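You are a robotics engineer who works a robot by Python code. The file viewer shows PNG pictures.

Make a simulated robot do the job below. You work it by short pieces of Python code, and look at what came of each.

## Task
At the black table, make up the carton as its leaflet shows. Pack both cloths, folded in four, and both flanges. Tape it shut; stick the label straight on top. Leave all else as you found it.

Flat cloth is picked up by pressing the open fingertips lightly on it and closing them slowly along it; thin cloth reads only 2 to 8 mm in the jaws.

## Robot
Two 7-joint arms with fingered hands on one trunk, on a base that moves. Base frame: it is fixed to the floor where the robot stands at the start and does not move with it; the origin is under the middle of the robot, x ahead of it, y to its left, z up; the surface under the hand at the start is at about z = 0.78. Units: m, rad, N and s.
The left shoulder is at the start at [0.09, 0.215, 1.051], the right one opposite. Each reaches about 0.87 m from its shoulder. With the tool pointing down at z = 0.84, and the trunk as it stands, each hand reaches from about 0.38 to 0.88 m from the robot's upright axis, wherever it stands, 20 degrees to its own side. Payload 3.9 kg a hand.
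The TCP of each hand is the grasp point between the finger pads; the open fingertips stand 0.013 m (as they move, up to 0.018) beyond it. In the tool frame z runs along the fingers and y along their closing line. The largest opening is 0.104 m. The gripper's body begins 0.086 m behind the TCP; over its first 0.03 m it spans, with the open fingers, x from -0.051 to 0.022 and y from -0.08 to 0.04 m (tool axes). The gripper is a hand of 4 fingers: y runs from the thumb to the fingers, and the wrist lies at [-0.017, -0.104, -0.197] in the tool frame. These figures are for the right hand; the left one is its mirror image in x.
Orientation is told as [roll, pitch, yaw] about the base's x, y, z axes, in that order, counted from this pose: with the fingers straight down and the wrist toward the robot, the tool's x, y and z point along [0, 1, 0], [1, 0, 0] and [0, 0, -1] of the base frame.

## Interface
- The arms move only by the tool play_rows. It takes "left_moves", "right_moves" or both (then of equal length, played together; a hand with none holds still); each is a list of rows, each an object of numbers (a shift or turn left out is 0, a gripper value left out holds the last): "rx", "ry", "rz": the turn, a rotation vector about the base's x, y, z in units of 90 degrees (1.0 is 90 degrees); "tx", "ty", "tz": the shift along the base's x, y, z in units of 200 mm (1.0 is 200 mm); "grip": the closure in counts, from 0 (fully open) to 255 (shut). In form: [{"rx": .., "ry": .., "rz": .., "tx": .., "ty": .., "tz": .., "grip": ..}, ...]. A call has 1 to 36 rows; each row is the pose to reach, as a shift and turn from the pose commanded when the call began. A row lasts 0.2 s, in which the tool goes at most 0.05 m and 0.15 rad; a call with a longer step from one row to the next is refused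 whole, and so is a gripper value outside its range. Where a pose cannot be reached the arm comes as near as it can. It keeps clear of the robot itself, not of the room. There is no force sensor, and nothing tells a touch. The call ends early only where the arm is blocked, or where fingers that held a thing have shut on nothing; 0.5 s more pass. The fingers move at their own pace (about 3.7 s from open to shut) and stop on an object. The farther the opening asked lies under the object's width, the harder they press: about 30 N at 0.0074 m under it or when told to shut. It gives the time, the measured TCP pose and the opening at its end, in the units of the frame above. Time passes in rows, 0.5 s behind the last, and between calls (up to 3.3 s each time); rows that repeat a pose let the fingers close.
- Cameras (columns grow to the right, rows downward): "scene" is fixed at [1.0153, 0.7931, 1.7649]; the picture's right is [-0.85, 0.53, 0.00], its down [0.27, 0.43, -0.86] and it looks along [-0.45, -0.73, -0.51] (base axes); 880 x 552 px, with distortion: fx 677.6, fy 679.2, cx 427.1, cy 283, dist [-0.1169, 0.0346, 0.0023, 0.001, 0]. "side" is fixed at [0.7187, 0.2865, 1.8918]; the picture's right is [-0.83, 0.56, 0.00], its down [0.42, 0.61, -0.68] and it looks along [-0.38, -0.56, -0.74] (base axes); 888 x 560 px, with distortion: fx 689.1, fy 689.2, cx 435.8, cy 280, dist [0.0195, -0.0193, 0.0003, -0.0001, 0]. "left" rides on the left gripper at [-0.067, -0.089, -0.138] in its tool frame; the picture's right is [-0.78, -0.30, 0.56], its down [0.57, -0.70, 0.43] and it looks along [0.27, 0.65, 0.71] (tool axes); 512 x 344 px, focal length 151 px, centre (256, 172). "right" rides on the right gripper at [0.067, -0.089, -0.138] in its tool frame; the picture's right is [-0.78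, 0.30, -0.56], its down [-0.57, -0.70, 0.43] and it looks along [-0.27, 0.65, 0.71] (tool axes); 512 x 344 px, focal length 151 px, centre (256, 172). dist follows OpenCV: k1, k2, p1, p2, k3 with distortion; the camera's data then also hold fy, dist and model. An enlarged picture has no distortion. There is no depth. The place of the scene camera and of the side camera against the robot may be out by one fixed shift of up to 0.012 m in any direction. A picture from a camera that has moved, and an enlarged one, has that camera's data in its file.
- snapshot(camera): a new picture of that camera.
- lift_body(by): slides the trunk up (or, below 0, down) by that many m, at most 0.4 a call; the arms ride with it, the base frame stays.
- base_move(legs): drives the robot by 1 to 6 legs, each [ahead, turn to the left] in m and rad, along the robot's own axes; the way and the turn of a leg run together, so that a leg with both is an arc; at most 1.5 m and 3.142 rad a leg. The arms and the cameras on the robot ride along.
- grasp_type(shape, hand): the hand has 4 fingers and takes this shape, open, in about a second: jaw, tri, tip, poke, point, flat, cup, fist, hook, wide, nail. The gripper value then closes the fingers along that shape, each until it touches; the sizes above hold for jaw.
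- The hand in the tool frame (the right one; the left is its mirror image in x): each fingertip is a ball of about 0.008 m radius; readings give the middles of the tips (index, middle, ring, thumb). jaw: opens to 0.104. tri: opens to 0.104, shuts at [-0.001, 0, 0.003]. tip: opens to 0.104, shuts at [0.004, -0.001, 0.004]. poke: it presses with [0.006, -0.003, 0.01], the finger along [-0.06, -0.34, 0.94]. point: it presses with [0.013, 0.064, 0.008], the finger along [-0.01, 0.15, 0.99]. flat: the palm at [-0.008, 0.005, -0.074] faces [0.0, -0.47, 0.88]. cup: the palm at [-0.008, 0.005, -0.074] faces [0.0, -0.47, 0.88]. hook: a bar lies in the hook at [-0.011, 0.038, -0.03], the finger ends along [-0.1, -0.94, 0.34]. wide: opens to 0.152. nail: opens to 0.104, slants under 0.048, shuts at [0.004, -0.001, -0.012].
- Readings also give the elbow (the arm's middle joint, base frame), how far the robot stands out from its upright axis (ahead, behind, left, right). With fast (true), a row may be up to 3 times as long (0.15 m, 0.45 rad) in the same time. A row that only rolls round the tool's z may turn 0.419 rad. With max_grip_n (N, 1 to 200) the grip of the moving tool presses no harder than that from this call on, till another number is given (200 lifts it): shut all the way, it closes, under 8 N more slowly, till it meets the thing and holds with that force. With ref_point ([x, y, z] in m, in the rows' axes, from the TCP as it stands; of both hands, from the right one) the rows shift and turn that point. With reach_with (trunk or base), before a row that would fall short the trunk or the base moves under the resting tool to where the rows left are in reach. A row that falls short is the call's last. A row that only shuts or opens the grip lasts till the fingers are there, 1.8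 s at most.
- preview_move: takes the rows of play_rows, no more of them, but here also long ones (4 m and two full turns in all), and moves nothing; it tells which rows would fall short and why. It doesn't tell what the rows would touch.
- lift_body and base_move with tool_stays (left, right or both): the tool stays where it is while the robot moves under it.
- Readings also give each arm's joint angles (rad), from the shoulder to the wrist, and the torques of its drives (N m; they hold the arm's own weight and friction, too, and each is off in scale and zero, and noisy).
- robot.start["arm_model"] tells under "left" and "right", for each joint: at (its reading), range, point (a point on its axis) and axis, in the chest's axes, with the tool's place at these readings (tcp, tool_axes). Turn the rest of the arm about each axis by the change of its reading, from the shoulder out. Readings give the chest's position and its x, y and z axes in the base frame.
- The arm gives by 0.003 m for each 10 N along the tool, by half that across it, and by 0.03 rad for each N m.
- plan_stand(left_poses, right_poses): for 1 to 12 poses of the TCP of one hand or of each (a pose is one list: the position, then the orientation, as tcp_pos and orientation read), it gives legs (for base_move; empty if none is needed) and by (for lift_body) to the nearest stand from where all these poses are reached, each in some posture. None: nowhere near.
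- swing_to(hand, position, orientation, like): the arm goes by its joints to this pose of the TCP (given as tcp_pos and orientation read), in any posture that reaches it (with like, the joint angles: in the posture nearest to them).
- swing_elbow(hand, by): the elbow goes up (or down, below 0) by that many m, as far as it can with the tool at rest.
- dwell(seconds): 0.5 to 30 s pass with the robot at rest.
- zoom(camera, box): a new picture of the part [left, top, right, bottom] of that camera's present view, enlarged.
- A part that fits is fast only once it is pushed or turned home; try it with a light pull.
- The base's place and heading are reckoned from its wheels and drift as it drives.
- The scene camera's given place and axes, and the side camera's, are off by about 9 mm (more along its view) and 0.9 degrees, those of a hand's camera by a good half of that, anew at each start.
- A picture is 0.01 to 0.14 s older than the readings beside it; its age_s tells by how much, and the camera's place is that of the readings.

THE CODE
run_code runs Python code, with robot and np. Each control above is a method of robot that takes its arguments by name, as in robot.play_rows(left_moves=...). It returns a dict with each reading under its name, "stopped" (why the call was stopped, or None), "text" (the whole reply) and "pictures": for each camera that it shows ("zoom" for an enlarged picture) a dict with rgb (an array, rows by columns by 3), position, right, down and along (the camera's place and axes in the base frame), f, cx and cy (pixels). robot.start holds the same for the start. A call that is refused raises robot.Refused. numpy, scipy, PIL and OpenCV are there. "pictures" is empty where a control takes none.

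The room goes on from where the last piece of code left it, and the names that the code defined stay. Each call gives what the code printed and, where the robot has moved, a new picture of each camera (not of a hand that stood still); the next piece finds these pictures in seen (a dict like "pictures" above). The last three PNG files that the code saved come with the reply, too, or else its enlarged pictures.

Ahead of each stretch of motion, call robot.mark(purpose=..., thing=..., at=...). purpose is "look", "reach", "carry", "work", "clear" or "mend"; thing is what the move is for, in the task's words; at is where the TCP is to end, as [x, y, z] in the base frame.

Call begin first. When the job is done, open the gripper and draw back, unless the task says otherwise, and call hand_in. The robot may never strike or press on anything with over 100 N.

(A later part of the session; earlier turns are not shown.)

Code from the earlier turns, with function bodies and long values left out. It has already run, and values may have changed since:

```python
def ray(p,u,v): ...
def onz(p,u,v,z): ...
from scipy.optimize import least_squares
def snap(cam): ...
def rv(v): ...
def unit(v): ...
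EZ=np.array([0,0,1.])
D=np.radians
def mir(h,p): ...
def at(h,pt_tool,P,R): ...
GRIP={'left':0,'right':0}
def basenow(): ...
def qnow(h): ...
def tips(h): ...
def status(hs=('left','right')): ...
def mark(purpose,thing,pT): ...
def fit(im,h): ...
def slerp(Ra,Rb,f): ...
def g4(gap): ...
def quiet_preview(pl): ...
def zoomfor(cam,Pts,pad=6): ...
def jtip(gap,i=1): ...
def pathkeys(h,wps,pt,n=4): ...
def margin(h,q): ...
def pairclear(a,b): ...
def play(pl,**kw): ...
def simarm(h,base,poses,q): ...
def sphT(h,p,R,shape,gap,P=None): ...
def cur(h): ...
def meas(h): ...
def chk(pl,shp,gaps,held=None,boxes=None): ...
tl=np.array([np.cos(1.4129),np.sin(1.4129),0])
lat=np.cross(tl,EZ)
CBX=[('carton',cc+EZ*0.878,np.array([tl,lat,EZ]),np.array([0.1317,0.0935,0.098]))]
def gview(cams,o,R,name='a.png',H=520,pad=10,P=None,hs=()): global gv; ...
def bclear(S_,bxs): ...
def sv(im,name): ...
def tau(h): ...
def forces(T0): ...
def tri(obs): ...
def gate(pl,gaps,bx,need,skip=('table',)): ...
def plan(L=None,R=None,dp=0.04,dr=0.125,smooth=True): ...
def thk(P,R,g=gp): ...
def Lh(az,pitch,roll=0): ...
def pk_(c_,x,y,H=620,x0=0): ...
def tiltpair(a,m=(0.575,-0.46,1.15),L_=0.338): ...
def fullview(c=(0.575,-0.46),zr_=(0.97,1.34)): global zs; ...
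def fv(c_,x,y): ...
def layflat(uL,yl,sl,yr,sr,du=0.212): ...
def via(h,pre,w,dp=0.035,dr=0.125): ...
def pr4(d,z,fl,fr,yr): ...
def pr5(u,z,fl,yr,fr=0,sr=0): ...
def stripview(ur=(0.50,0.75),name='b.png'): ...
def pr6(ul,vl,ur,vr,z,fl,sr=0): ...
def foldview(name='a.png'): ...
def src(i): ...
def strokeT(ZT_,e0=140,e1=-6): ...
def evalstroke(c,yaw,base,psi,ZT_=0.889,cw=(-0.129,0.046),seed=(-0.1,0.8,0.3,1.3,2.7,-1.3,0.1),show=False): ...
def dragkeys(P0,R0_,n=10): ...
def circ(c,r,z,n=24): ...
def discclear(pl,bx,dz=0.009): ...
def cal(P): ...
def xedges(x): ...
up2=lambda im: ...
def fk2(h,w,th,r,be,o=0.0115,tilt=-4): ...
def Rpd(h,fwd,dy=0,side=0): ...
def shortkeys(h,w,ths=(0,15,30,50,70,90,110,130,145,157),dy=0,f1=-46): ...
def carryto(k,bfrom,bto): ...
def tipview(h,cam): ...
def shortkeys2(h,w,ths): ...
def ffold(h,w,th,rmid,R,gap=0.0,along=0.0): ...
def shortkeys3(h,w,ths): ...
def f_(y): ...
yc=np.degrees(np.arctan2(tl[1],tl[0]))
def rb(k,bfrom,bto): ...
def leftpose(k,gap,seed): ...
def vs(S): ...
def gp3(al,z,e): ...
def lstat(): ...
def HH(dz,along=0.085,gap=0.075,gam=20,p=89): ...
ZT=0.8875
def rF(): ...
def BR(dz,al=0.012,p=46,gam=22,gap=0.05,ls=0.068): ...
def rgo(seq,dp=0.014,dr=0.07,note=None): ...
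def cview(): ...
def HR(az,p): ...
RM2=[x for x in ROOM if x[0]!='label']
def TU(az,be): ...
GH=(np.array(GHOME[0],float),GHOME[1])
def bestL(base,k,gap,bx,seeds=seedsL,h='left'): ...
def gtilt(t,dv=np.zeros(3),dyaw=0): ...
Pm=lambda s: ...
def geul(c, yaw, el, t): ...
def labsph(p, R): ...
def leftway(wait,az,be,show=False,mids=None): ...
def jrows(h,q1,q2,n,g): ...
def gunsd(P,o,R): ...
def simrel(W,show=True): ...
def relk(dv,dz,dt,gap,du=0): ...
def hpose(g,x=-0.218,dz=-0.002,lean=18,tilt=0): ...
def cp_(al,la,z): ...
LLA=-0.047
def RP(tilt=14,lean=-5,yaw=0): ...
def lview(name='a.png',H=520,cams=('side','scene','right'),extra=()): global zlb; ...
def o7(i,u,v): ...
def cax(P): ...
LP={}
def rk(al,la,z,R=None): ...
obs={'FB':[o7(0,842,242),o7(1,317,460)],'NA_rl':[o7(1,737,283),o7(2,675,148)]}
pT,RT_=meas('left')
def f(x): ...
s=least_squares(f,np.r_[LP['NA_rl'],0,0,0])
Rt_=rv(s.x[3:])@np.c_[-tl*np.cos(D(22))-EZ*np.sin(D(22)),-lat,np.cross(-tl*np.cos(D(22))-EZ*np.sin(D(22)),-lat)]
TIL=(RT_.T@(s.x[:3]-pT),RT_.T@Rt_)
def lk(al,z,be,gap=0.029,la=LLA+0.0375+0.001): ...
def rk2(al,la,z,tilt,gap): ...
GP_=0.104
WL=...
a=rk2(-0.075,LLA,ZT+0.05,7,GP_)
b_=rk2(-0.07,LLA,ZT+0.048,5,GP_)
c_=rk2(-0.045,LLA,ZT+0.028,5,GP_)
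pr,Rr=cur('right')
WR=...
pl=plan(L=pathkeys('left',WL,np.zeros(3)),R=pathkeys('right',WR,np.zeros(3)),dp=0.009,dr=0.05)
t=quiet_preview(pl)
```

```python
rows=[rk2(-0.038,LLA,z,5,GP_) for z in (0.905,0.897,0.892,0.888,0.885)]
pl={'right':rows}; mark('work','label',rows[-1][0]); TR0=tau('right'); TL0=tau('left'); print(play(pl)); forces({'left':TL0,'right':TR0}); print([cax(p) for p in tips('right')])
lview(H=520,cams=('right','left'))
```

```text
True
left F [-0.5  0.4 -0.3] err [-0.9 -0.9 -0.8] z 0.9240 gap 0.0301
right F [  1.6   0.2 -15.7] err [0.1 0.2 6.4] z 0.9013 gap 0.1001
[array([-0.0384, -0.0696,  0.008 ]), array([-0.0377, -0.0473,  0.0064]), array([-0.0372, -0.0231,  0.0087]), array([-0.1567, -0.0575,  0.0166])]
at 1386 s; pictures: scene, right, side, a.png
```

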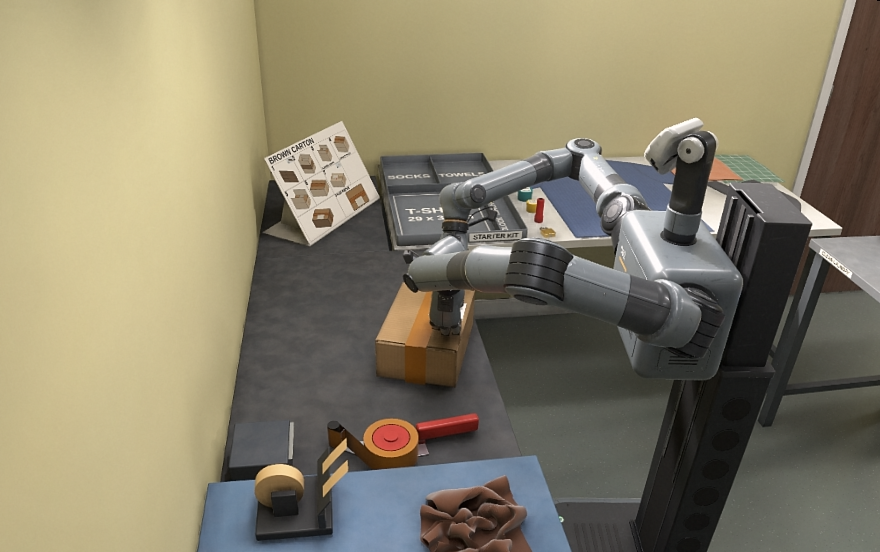

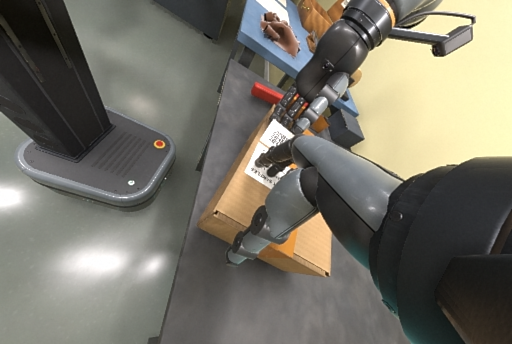

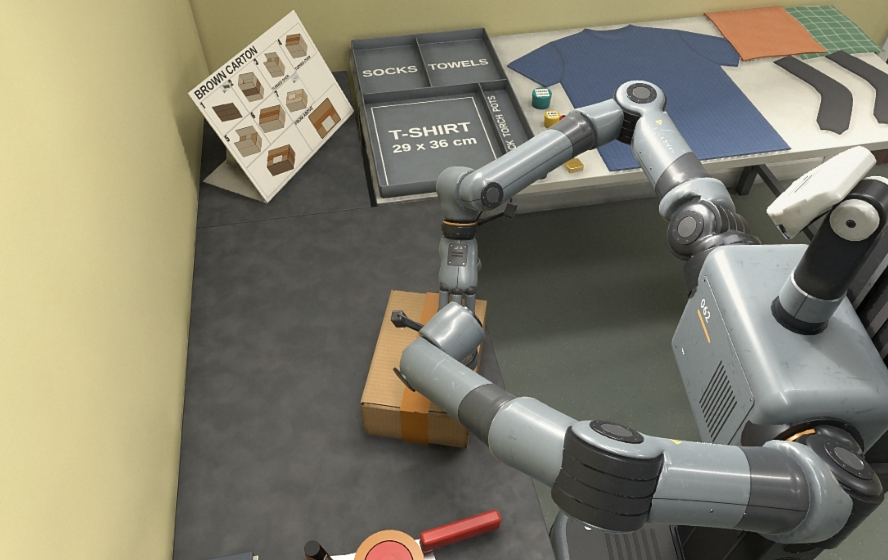

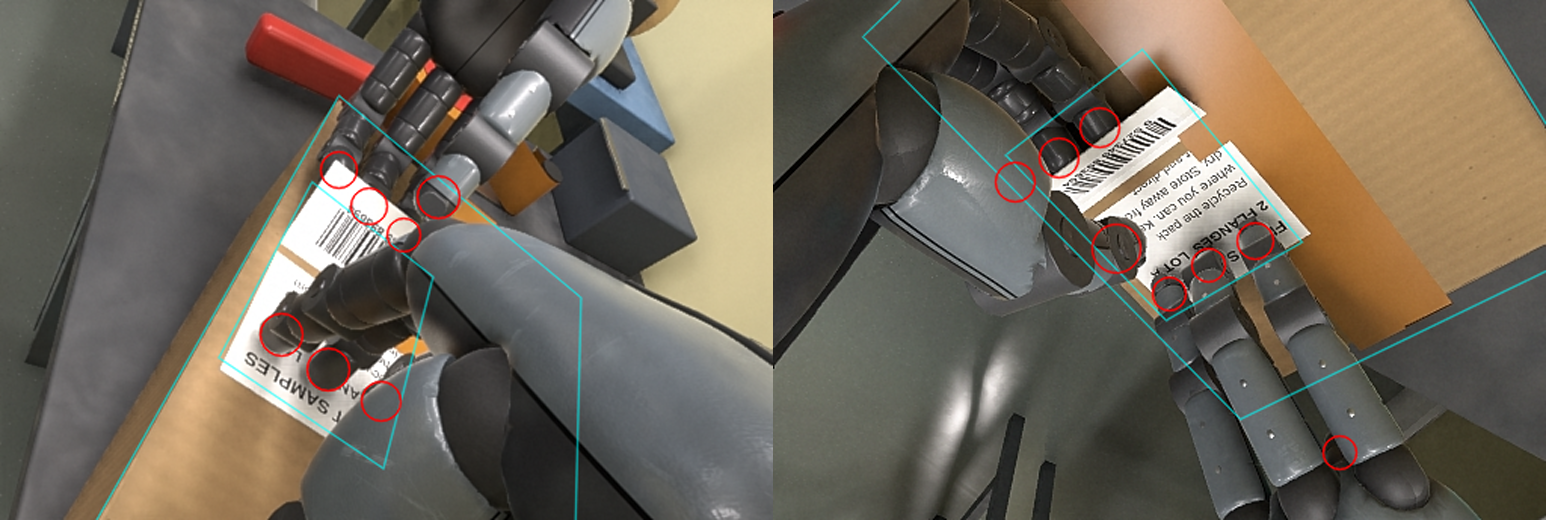

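```python
rows=[rk2(al,LLA,z,5,GP_) for al,z in ((-0.038,0.893),(-0.033,0.9005),(-0.02,0.903),(-0.009,0.899),(-0.008,0.892),(-0.008,0.888),(-0.008,0.885))]
mark('work','label',rows[-1][0]); print(play({'right':rows})); forces({'left':TL0,'right':TR0}); print([cax(p) for p in tips('right')])
p0,R_=cur('left'); p0=p0.copy()
rows=[(p0+tl*d+[0,0,z],R_,GRIP['left']) for d,z in ((0.003,-0.0005),(0.007,-0.001),(0.012,-0.001),(0.018,-0.001),(0.025,-0.001))]
mark('clear','label',rows[-1][0]); print(play({'left':rows})); forces({'left':TL0,'right':TR0})
lview(H=520,cams=('right','left'))
```

```text
True
left F [-0.9 -0.1 -0.5] err [-1.4 -0.7 -0.4] z 0.9244 gap 0.0297
right F [  1.4   0.2 -15.9] err [0.5 0.1 6.9] z 0.9018 gap 0.1001
[array([-0.0084, -0.0692,  0.0083]), array([-0.0078, -0.0469,  0.0067]), array([-0.0072, -0.0227,  0.0089]), array([-0.1266, -0.0572,  0.0174])]
True
left F [-1.4 -1.4 -2.5] err [ 0.6 -0.7 -0.5] z 0.9233 gap 0.0297
right F [  2.9   1.9 -17. ] err [ 0.2 -0.7  7.5] z 0.9024 gap 0.1015
at 1390 s; pictures: scene, right, left, side, a.png
```

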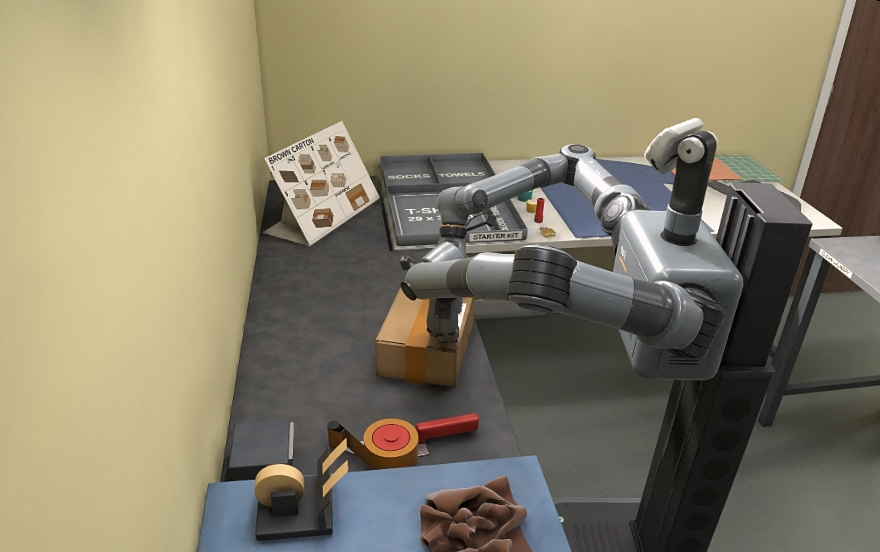

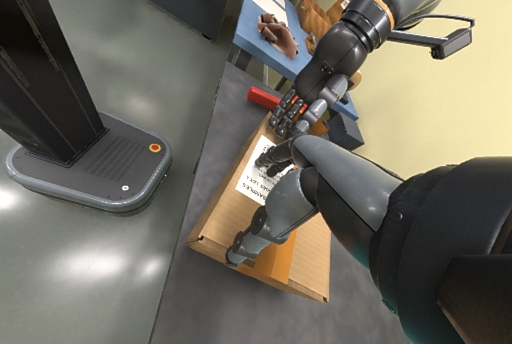

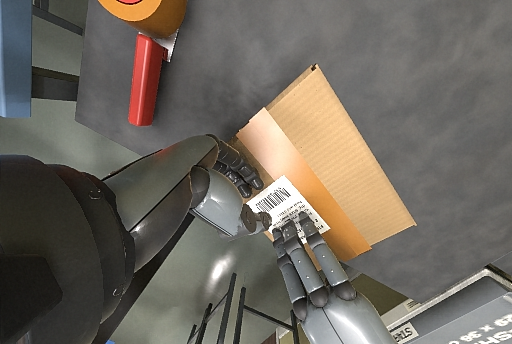

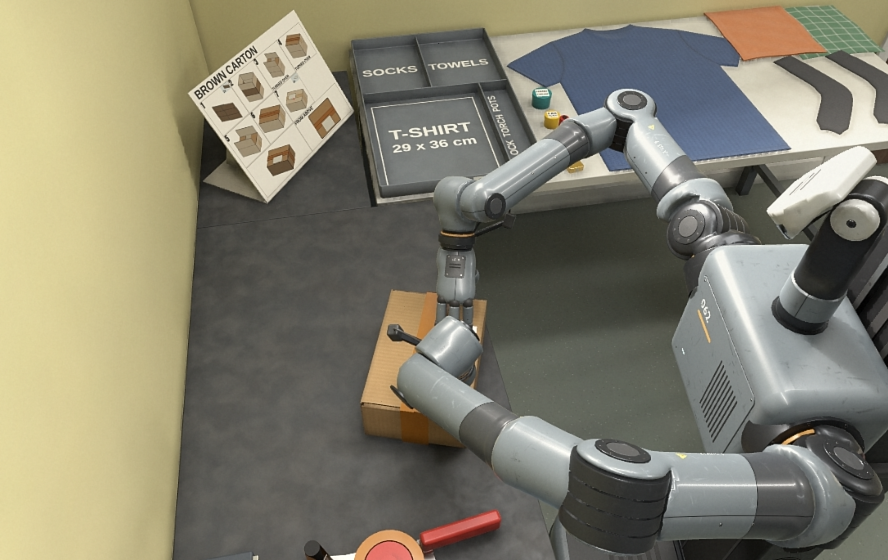

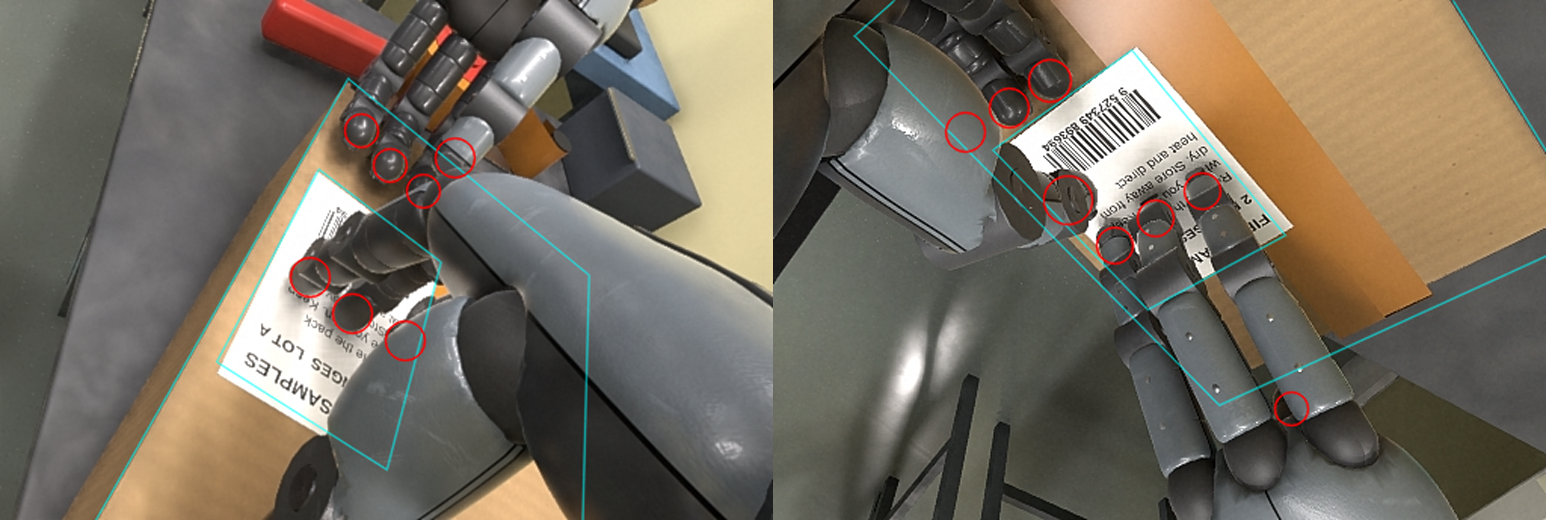

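```python
def rock(al,z,ln,tilt=8):
    R=RP(tilt,-4+ln); k=at('right',jtip(GP_),cp_(al,LLA,z),R); low=min((k[0]+R@jtip(GP_,i))[2] for i in range(3))
    return (k[0]+[0,0,z-low],R,0.0)
ZPR=0.8858
seqR=[rock(-0.008,0.892,0,5),rock(-0.007,0.9,2,6),rock(0.004,0.904,5,7),rock(0.02,0.905,8),rock(0.035,0.903,11),rock(0.042,0.897,12)]
def pressrow(al,s): return [rock(al,0.891,12*s),rock(al,ZPR,12*s),rock(al,ZPR,12*s),rock(al,ZPR,6*s),rock(al,ZPR,0),rock(al,ZPR,-6*s),rock(al,ZPR,-12*s),rock(al,ZPR,-12*s)]
def hop(a,b,s): return [rock(a,0.894,12*s),rock(a*0.8+b*0.2,0.901,12*s),rock(a*0.35+b*0.65,0.902,12*s),rock(b,0.897,12*s)]
seqR+=pressrow(0.042,1)+hop(0.042,0.003,-1)+pressrow(0.003,-1)+hop(0.003,-0.036,1)+pressrow(-0.036,1)+[rock(-0.036,0.895,-12),rock(-0.038,0.905,-11)]
p0,R_=cur('left'); kLr=(np.array([0.48,0.13,1.03]),TU(-95,30),0.0)
plL=list(plan(L=pathkeys('left',[(p0+tl*0.05+[0,0,0.025],R_,g4(0.04)),(p0+tl*0.14+[0,0,0.075],TU(-104,32),g4(0.07)),kLr],np.zeros(3)),dp=0.028)['left'])
seqR=[rock(-0.008,0.887,0,5)]+seqR
pl={'left':plL+[plL[-1]]*(len(seqR)-len(plL)),'right':seqR}
chk(pl,{'left':'jaw','right':'jaw'},{'left':0.06,'right':GP_},boxes=RM2)
print('thumb z min',min((k[0]+k[1]@jtip(GP_,3))[2] for k in seqR)-ZT)
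t=quiet_preview(pl); print(t[:200])
```

```text
left n 41 ik 0.0000 m 0.60 [ 1.5  1.4 -1.4  1.7 -1.   1.3 -0.9] box [(108, 0, 'table'), (120, 1, 'table'), (133, 2, 'table'), (146, 3, 'table')]
right n 41 ik 0.0000 m 0.20 [ 0.6  1.5 -0.5  1.9  2.1 -1.4 -0.7] box [(98, 8, 'table'), (98, 9, 'table'), (98, 10, 'table'), (98, 11, 'table')]
arms [42, 67, 89, 103, 114, 128, 151, 181, 210, 237, 251, 251, 252, 251, 251, 247, 252, 268, 283, 285, 286, 286, 287, 287, 287, 286, 286, 283, 288, 304, 318, 320, 322, 322, 323, 323, 323, 323, 323, 320, 319]
thumb z min 0.01370439450566252
every row is in reach
left fingertips at the last pose, as now bent (base frame): [[0.5, -0.074, 1.009], [0.482, -0.064, 1.008], [0.466, -0.052, 1.01], [0.481, -0.088, 1.048]]
right fingertips at the
at 1390 s; pictures: scene, side
```

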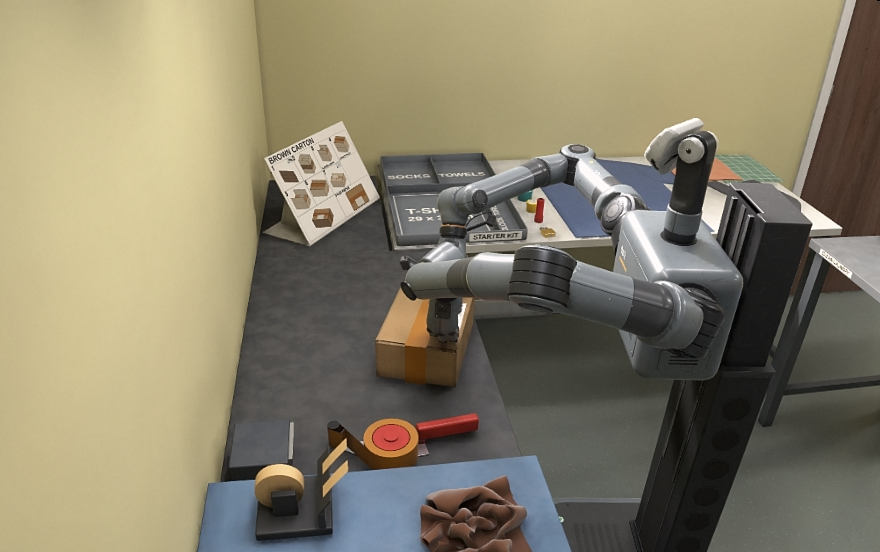

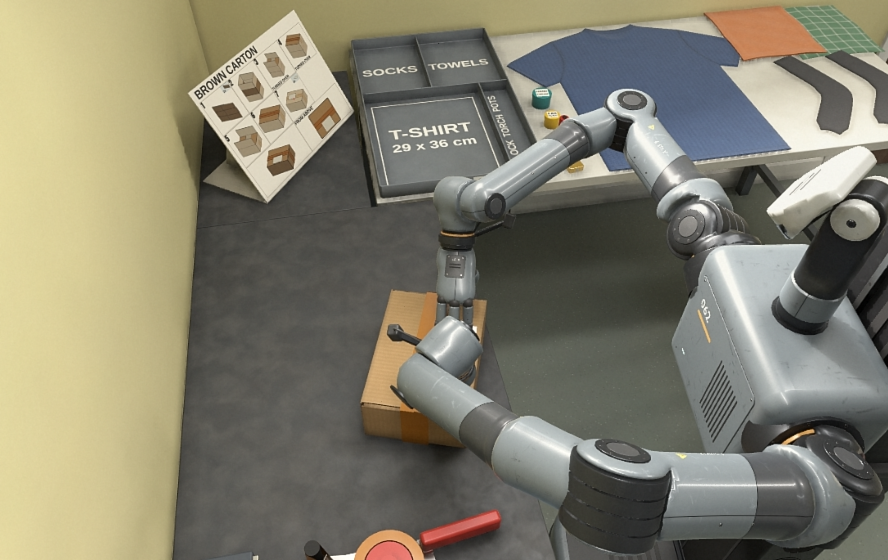

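```python
n1=7+8
mark('work','label',seqR[n1-1][0]); print(play({h:pl[h][:n1] for h in pl})); forces({'right':TR0}); print([cax(p) for p in tips('right')])
lview(H=440,cams=('side','scene','left'))
```

```text
True
right F [ -5.1   2.  -10.6] err [ 2.7 -1.5  5.8] z 0.9095 gap 0.1018
[array([ 0.0418, -0.0649,  0.0153]), array([ 0.0427, -0.0437,  0.0082]), array([ 0.0414, -0.0192,  0.0068]), array([-0.0756, -0.0541,  0.0277])]
at 1394 s; pictures: scene, right, left, side, a.png
```

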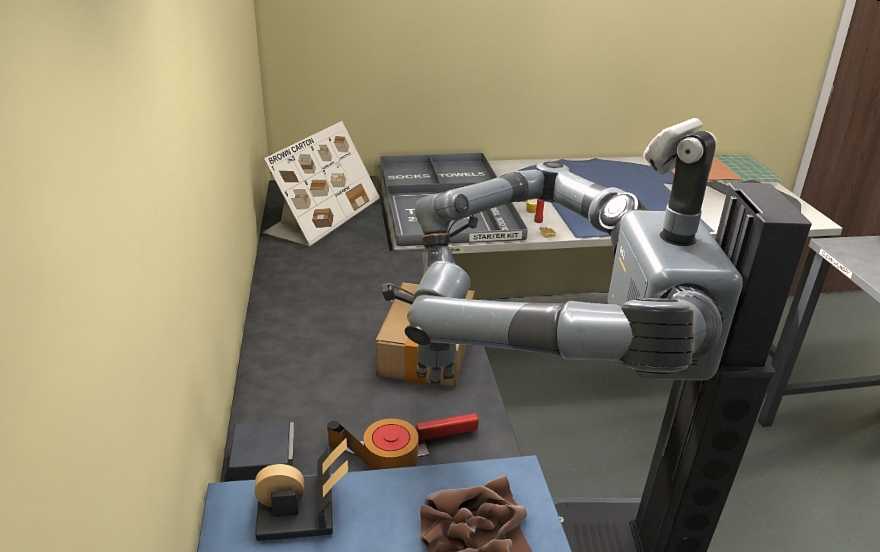

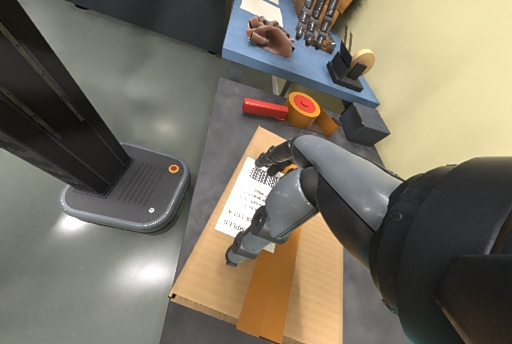

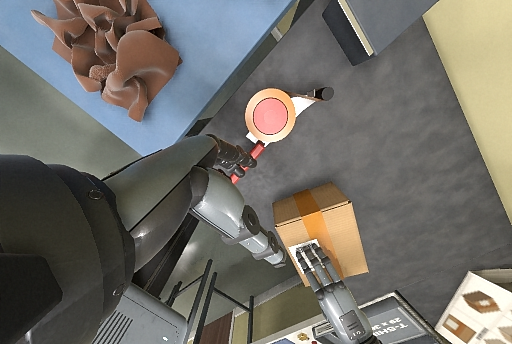

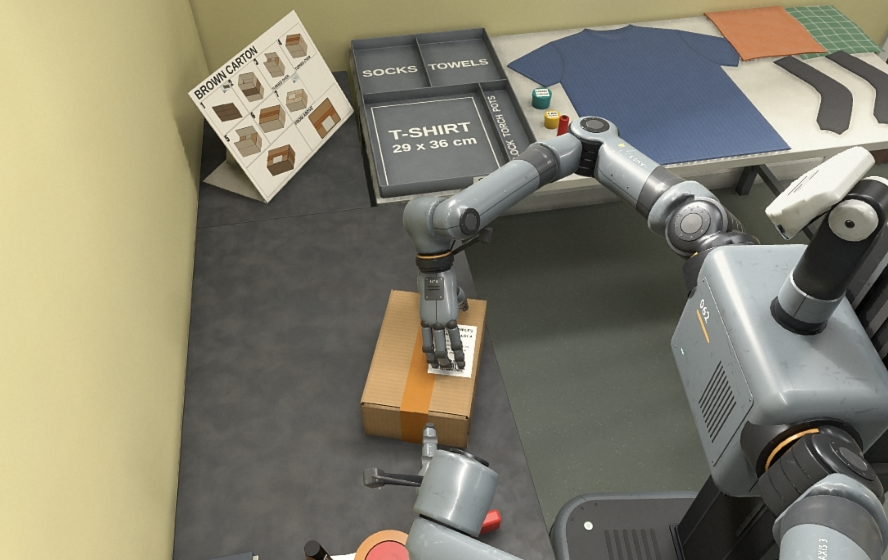

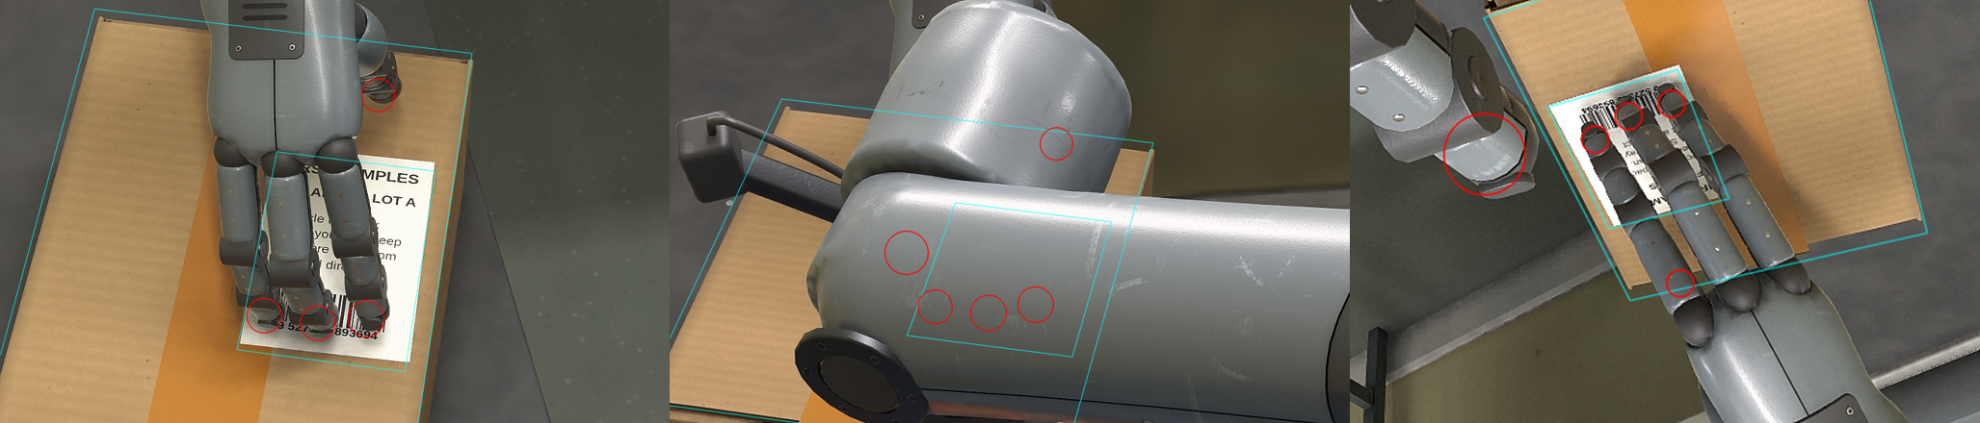

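```python
kRr=rk2(-0.19,-0.02,ZT+0.10,8,GP_)
pl2=via('right',seqR[n1:],[(rk2(-0.075,-0.042,ZT+0.055,8,GP_)[0],RP(8,-10),0.0),kRr],dp=0.03)
if gate(pl2,GP_,RM2,20):
    na=len(seqR)-n1-1
    mark('work','label',seqR[-2][0]); print(play({'right':pl2['right'][:na]}))
    mark('clear','label',kRr[0]); print(play({'right':pl2['right'][na:]})); status()
    lview(H=440,cams=('side','right','left'))
    Pe=np.array([cp_(-0.1317,l,z) for l in (-0.09,0.09) for z in (0.78,ZT+0.01)])
    zr_=zoomfor('right',Pe,pad=8); Pe2=np.array([cp_(0.1317,l,z) for l in (-0.09,0.09) for z in (0.78,ZT+0.01)])
    sv(np.hstack([fit(np.asarray(z['rgb']),600) for z in (zr_,zoomfor('left',Pe2,pad=8))]),'b.png')
```

```text
right n 33 ik 0.000 m 0.21 (282, 'white', 'th', 32) [ 0.5  1.8 -0.3  1.7  2.3 -1.5 -1.1]
True
True
t 1402.0 base [-0.057  0.093 -0.158  1.12 ]
left tcp [0.4811 0.1295 1.0283] err [ 1.2 -0.3 -1.7] mm [-0.   0.1  0. ] gap 0.1015 q [ 2.06  1.42 -2.09  1.77 -0.75  1.07 -1.1 ] tau [13.47, -1.47, 7.81, -0.82, 0.88, 0.15, -0.19]
right tcp [ 0.32   -0.4054  1.    ] err [ 0.  -0.7 -0.5] mm [-0.   0.1  0.2] gap 0.1015 q [ 0.63  1.85 -0.51  1.72  2.36 -1.5  -1.17] tau [10.89, 11.21, 10.32, -1.7, -0.18, 0.16, 0.08]
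at 1402 s; pictures: scene, right, side, a.png, b.png
```

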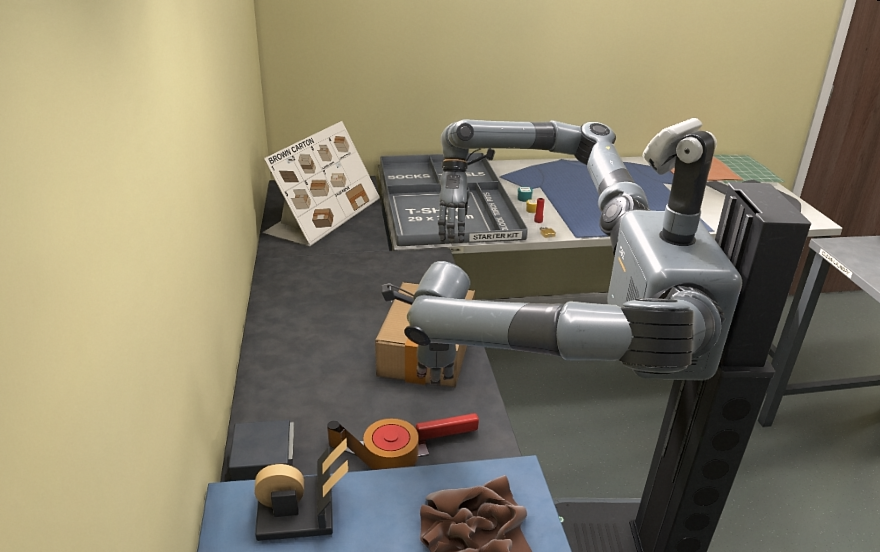

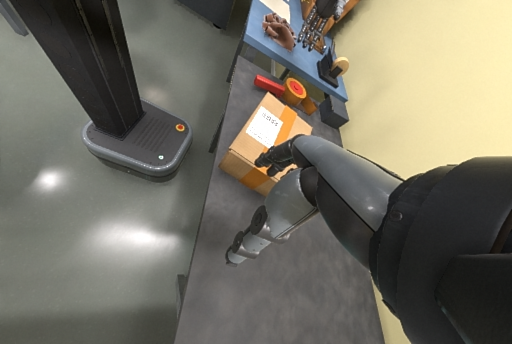

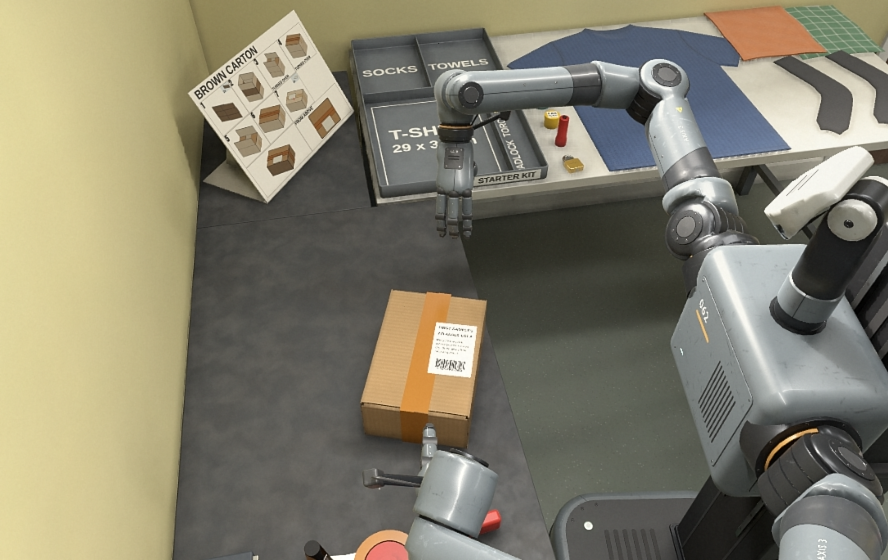

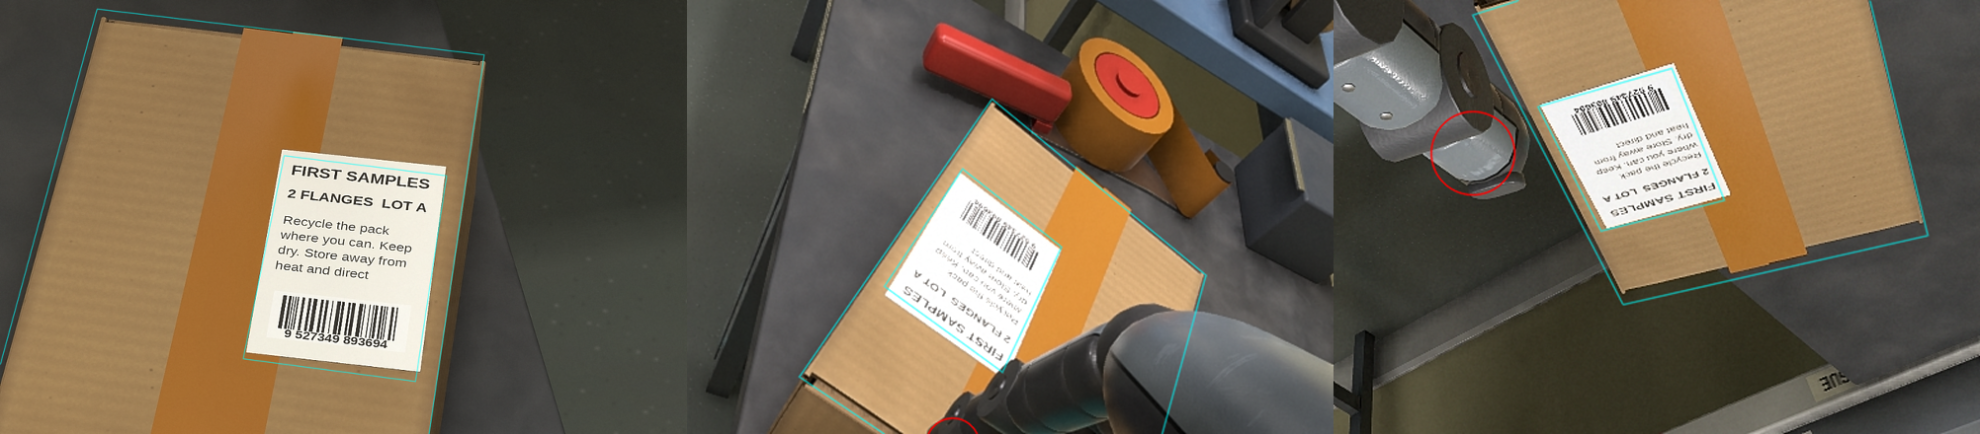

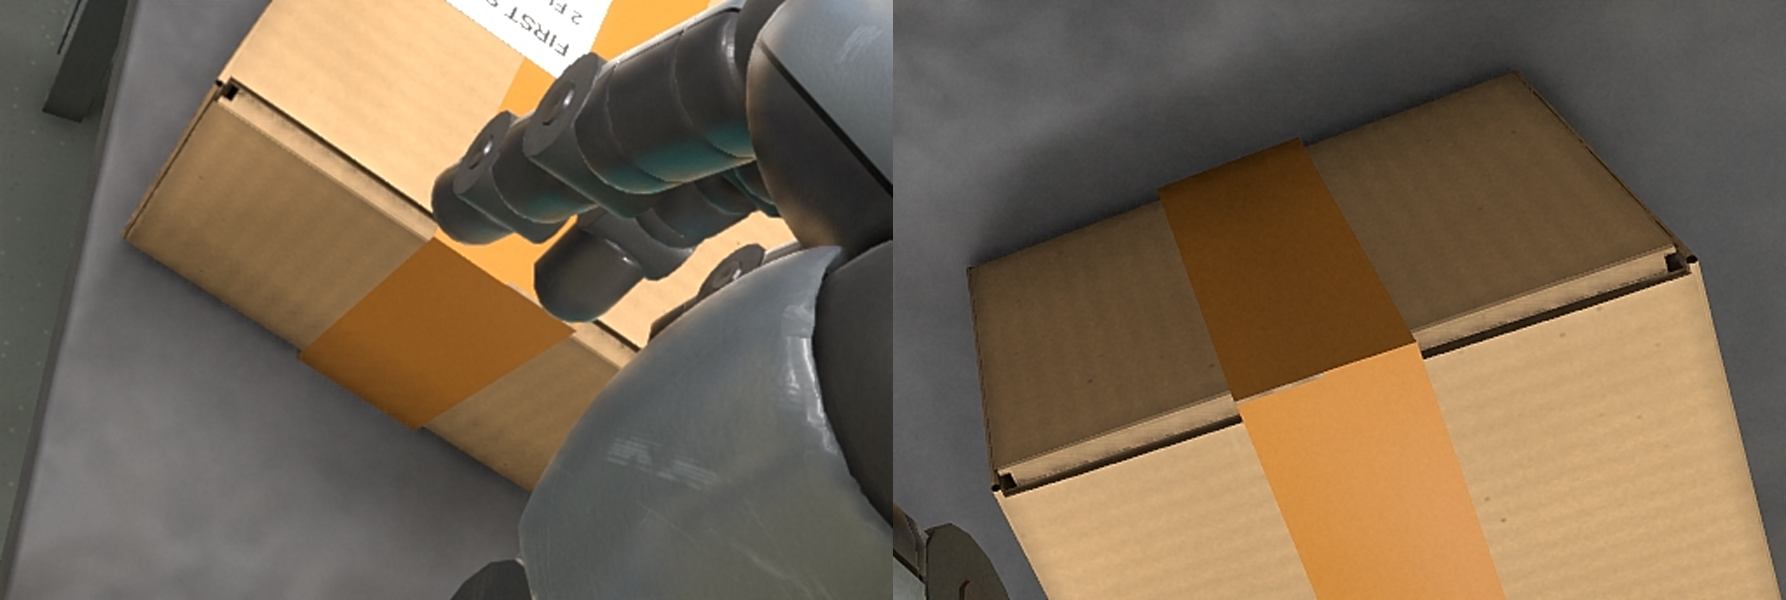

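```python
z=zlb[0]; s=np.asarray(z['rgb']).shape[0]/434
Q=[onz(z,(u+.5)*s-.5,(v+.5)*s-.5,ZT) for u,v in ((282,150),(446,167),(420,372),(246,352),(484,64),(437,400),(104,18),(8,360))]
Qc=np.array([cax(q) for q in Q]); print(Qc)
ang=lambda a,b:np.degrees(np.arctan2((b-a)[1],(b-a)[0]))
print('label edges',ang(Qc[0],Qc[3]),ang(Qc[1],Qc[2]),'carton edges',ang(Qc[4],Qc[5]),ang(Qc[6],Qc[7]),'centre',Qc[:4].mean(0))
st_=robot.start['pictures']; a_=[np.asarray(st_[c]['rgb']) for c in ('scene','side')]; b2=[np.asarray(snap(c)['rgb']) for c in ('scene','side')]
sv(np.vstack([np.hstack([a_[0],a_[1][:552]]),np.hstack([b2[0],b2[1][:552]])]),'b.png')
gview(('scene','left'),*GH,name='a.png',H=500,pad=25)
```

```text
[[-0.0597 -0.0085  0.    ]
 [-0.0615 -0.0842 -0.    ]
 [ 0.0517 -0.0864  0.    ]
 [ 0.0532 -0.0106  0.    ]
 [-0.1258 -0.0947  0.    ]
 [ 0.0648 -0.0953  0.    ]
 [-0.1263  0.0887  0.    ]
 [ 0.0733  0.0905  0.    ]]
label edges -1.065609066703855 -1.1133820542180202 carton edges -0.1803638727844703 0.516681400367086 centre [-0.0041 -0.0474  0.    ]
at 1402 s; pictures: b.png, a.png
```

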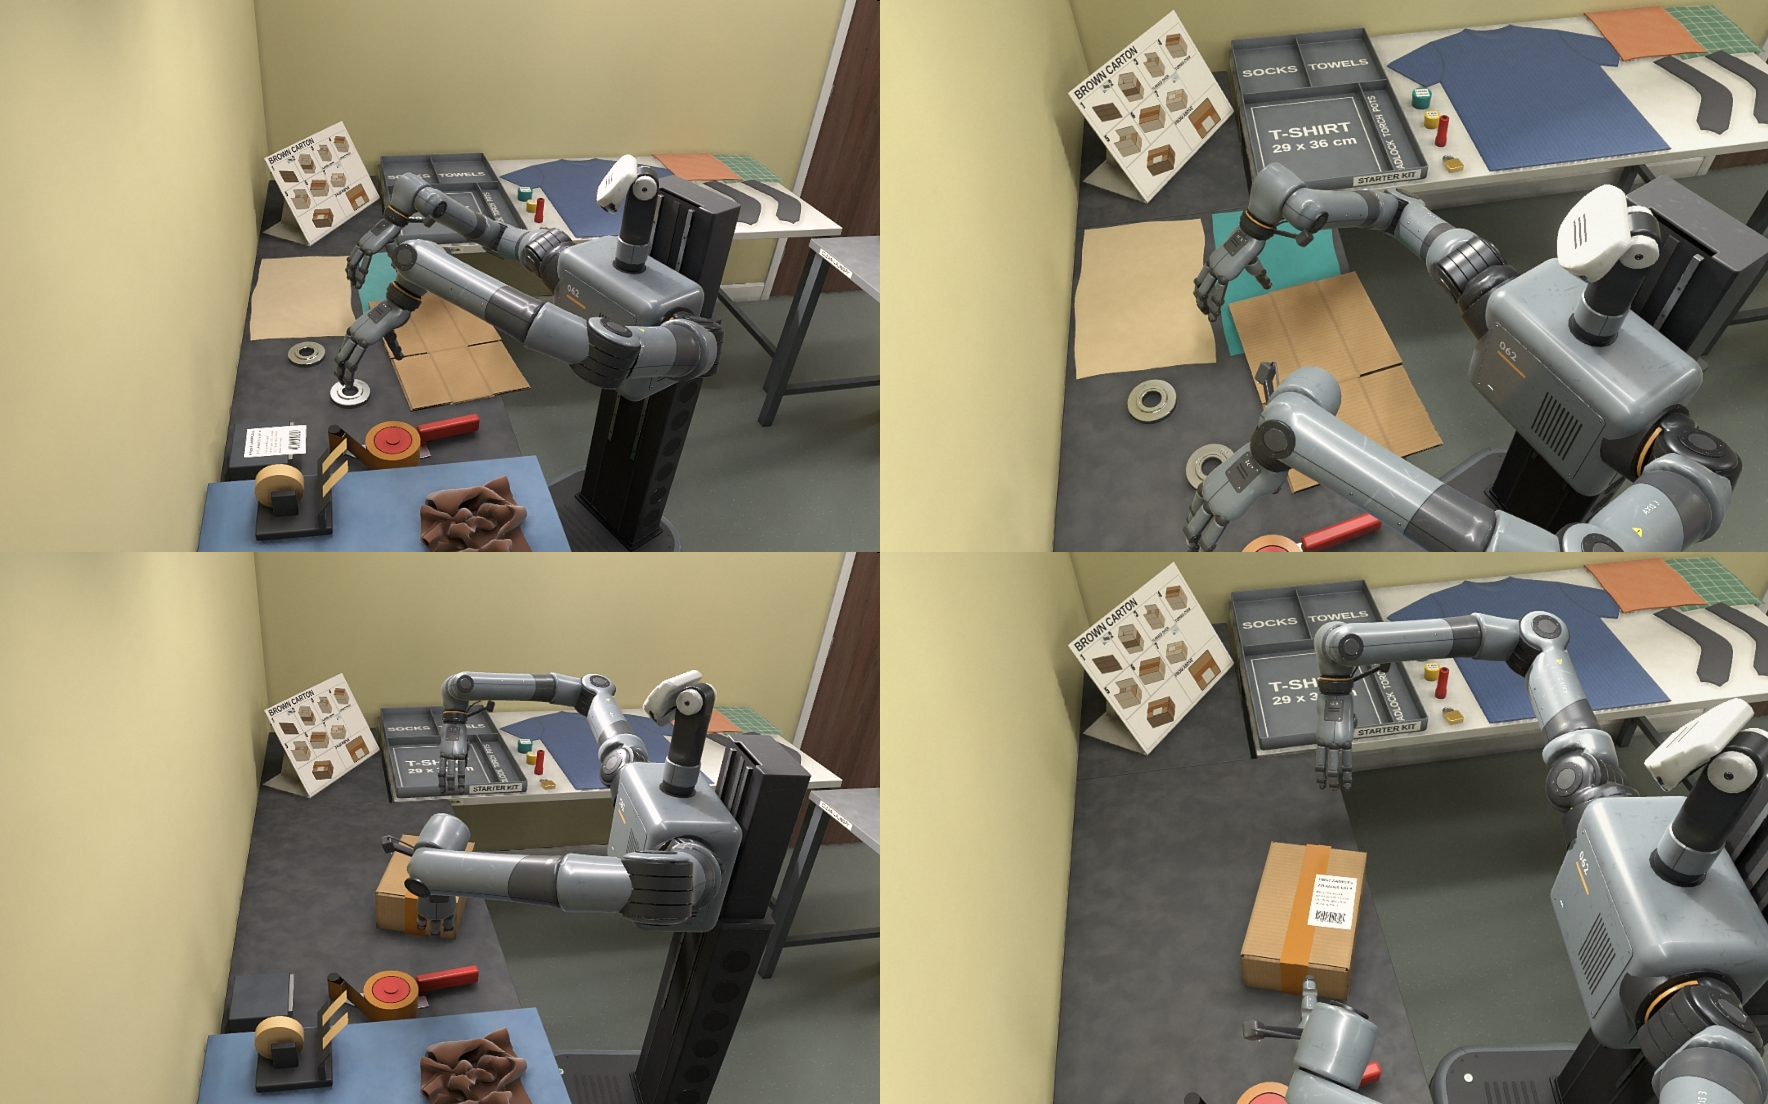

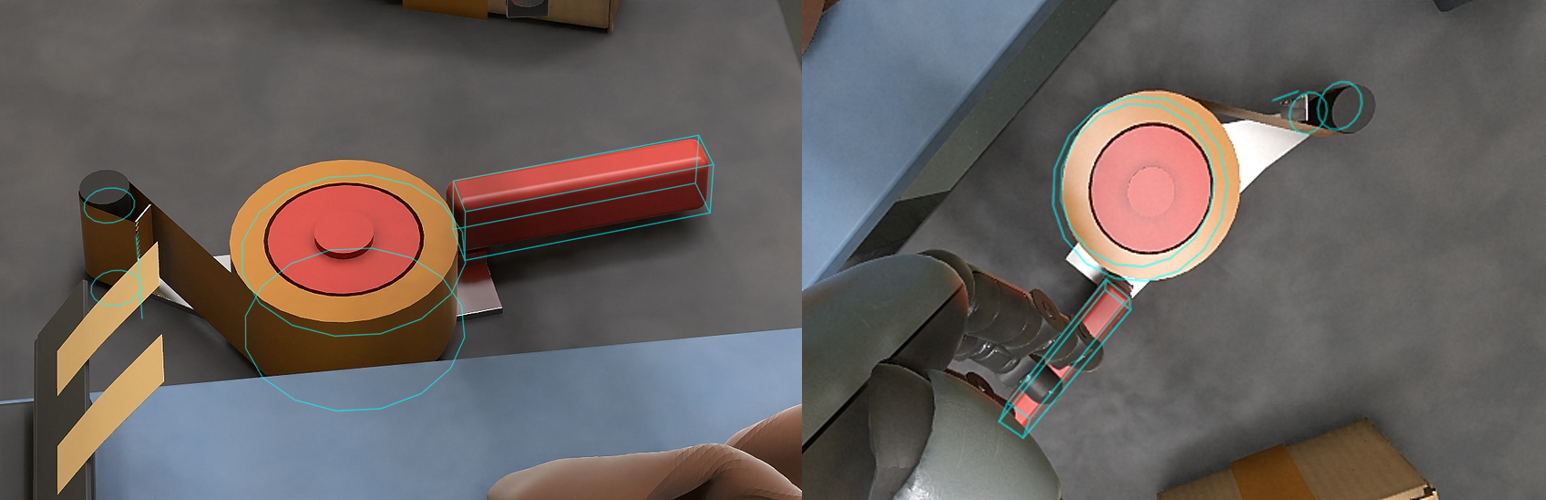

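Request:
hand_in()

```text
Handed in.
```

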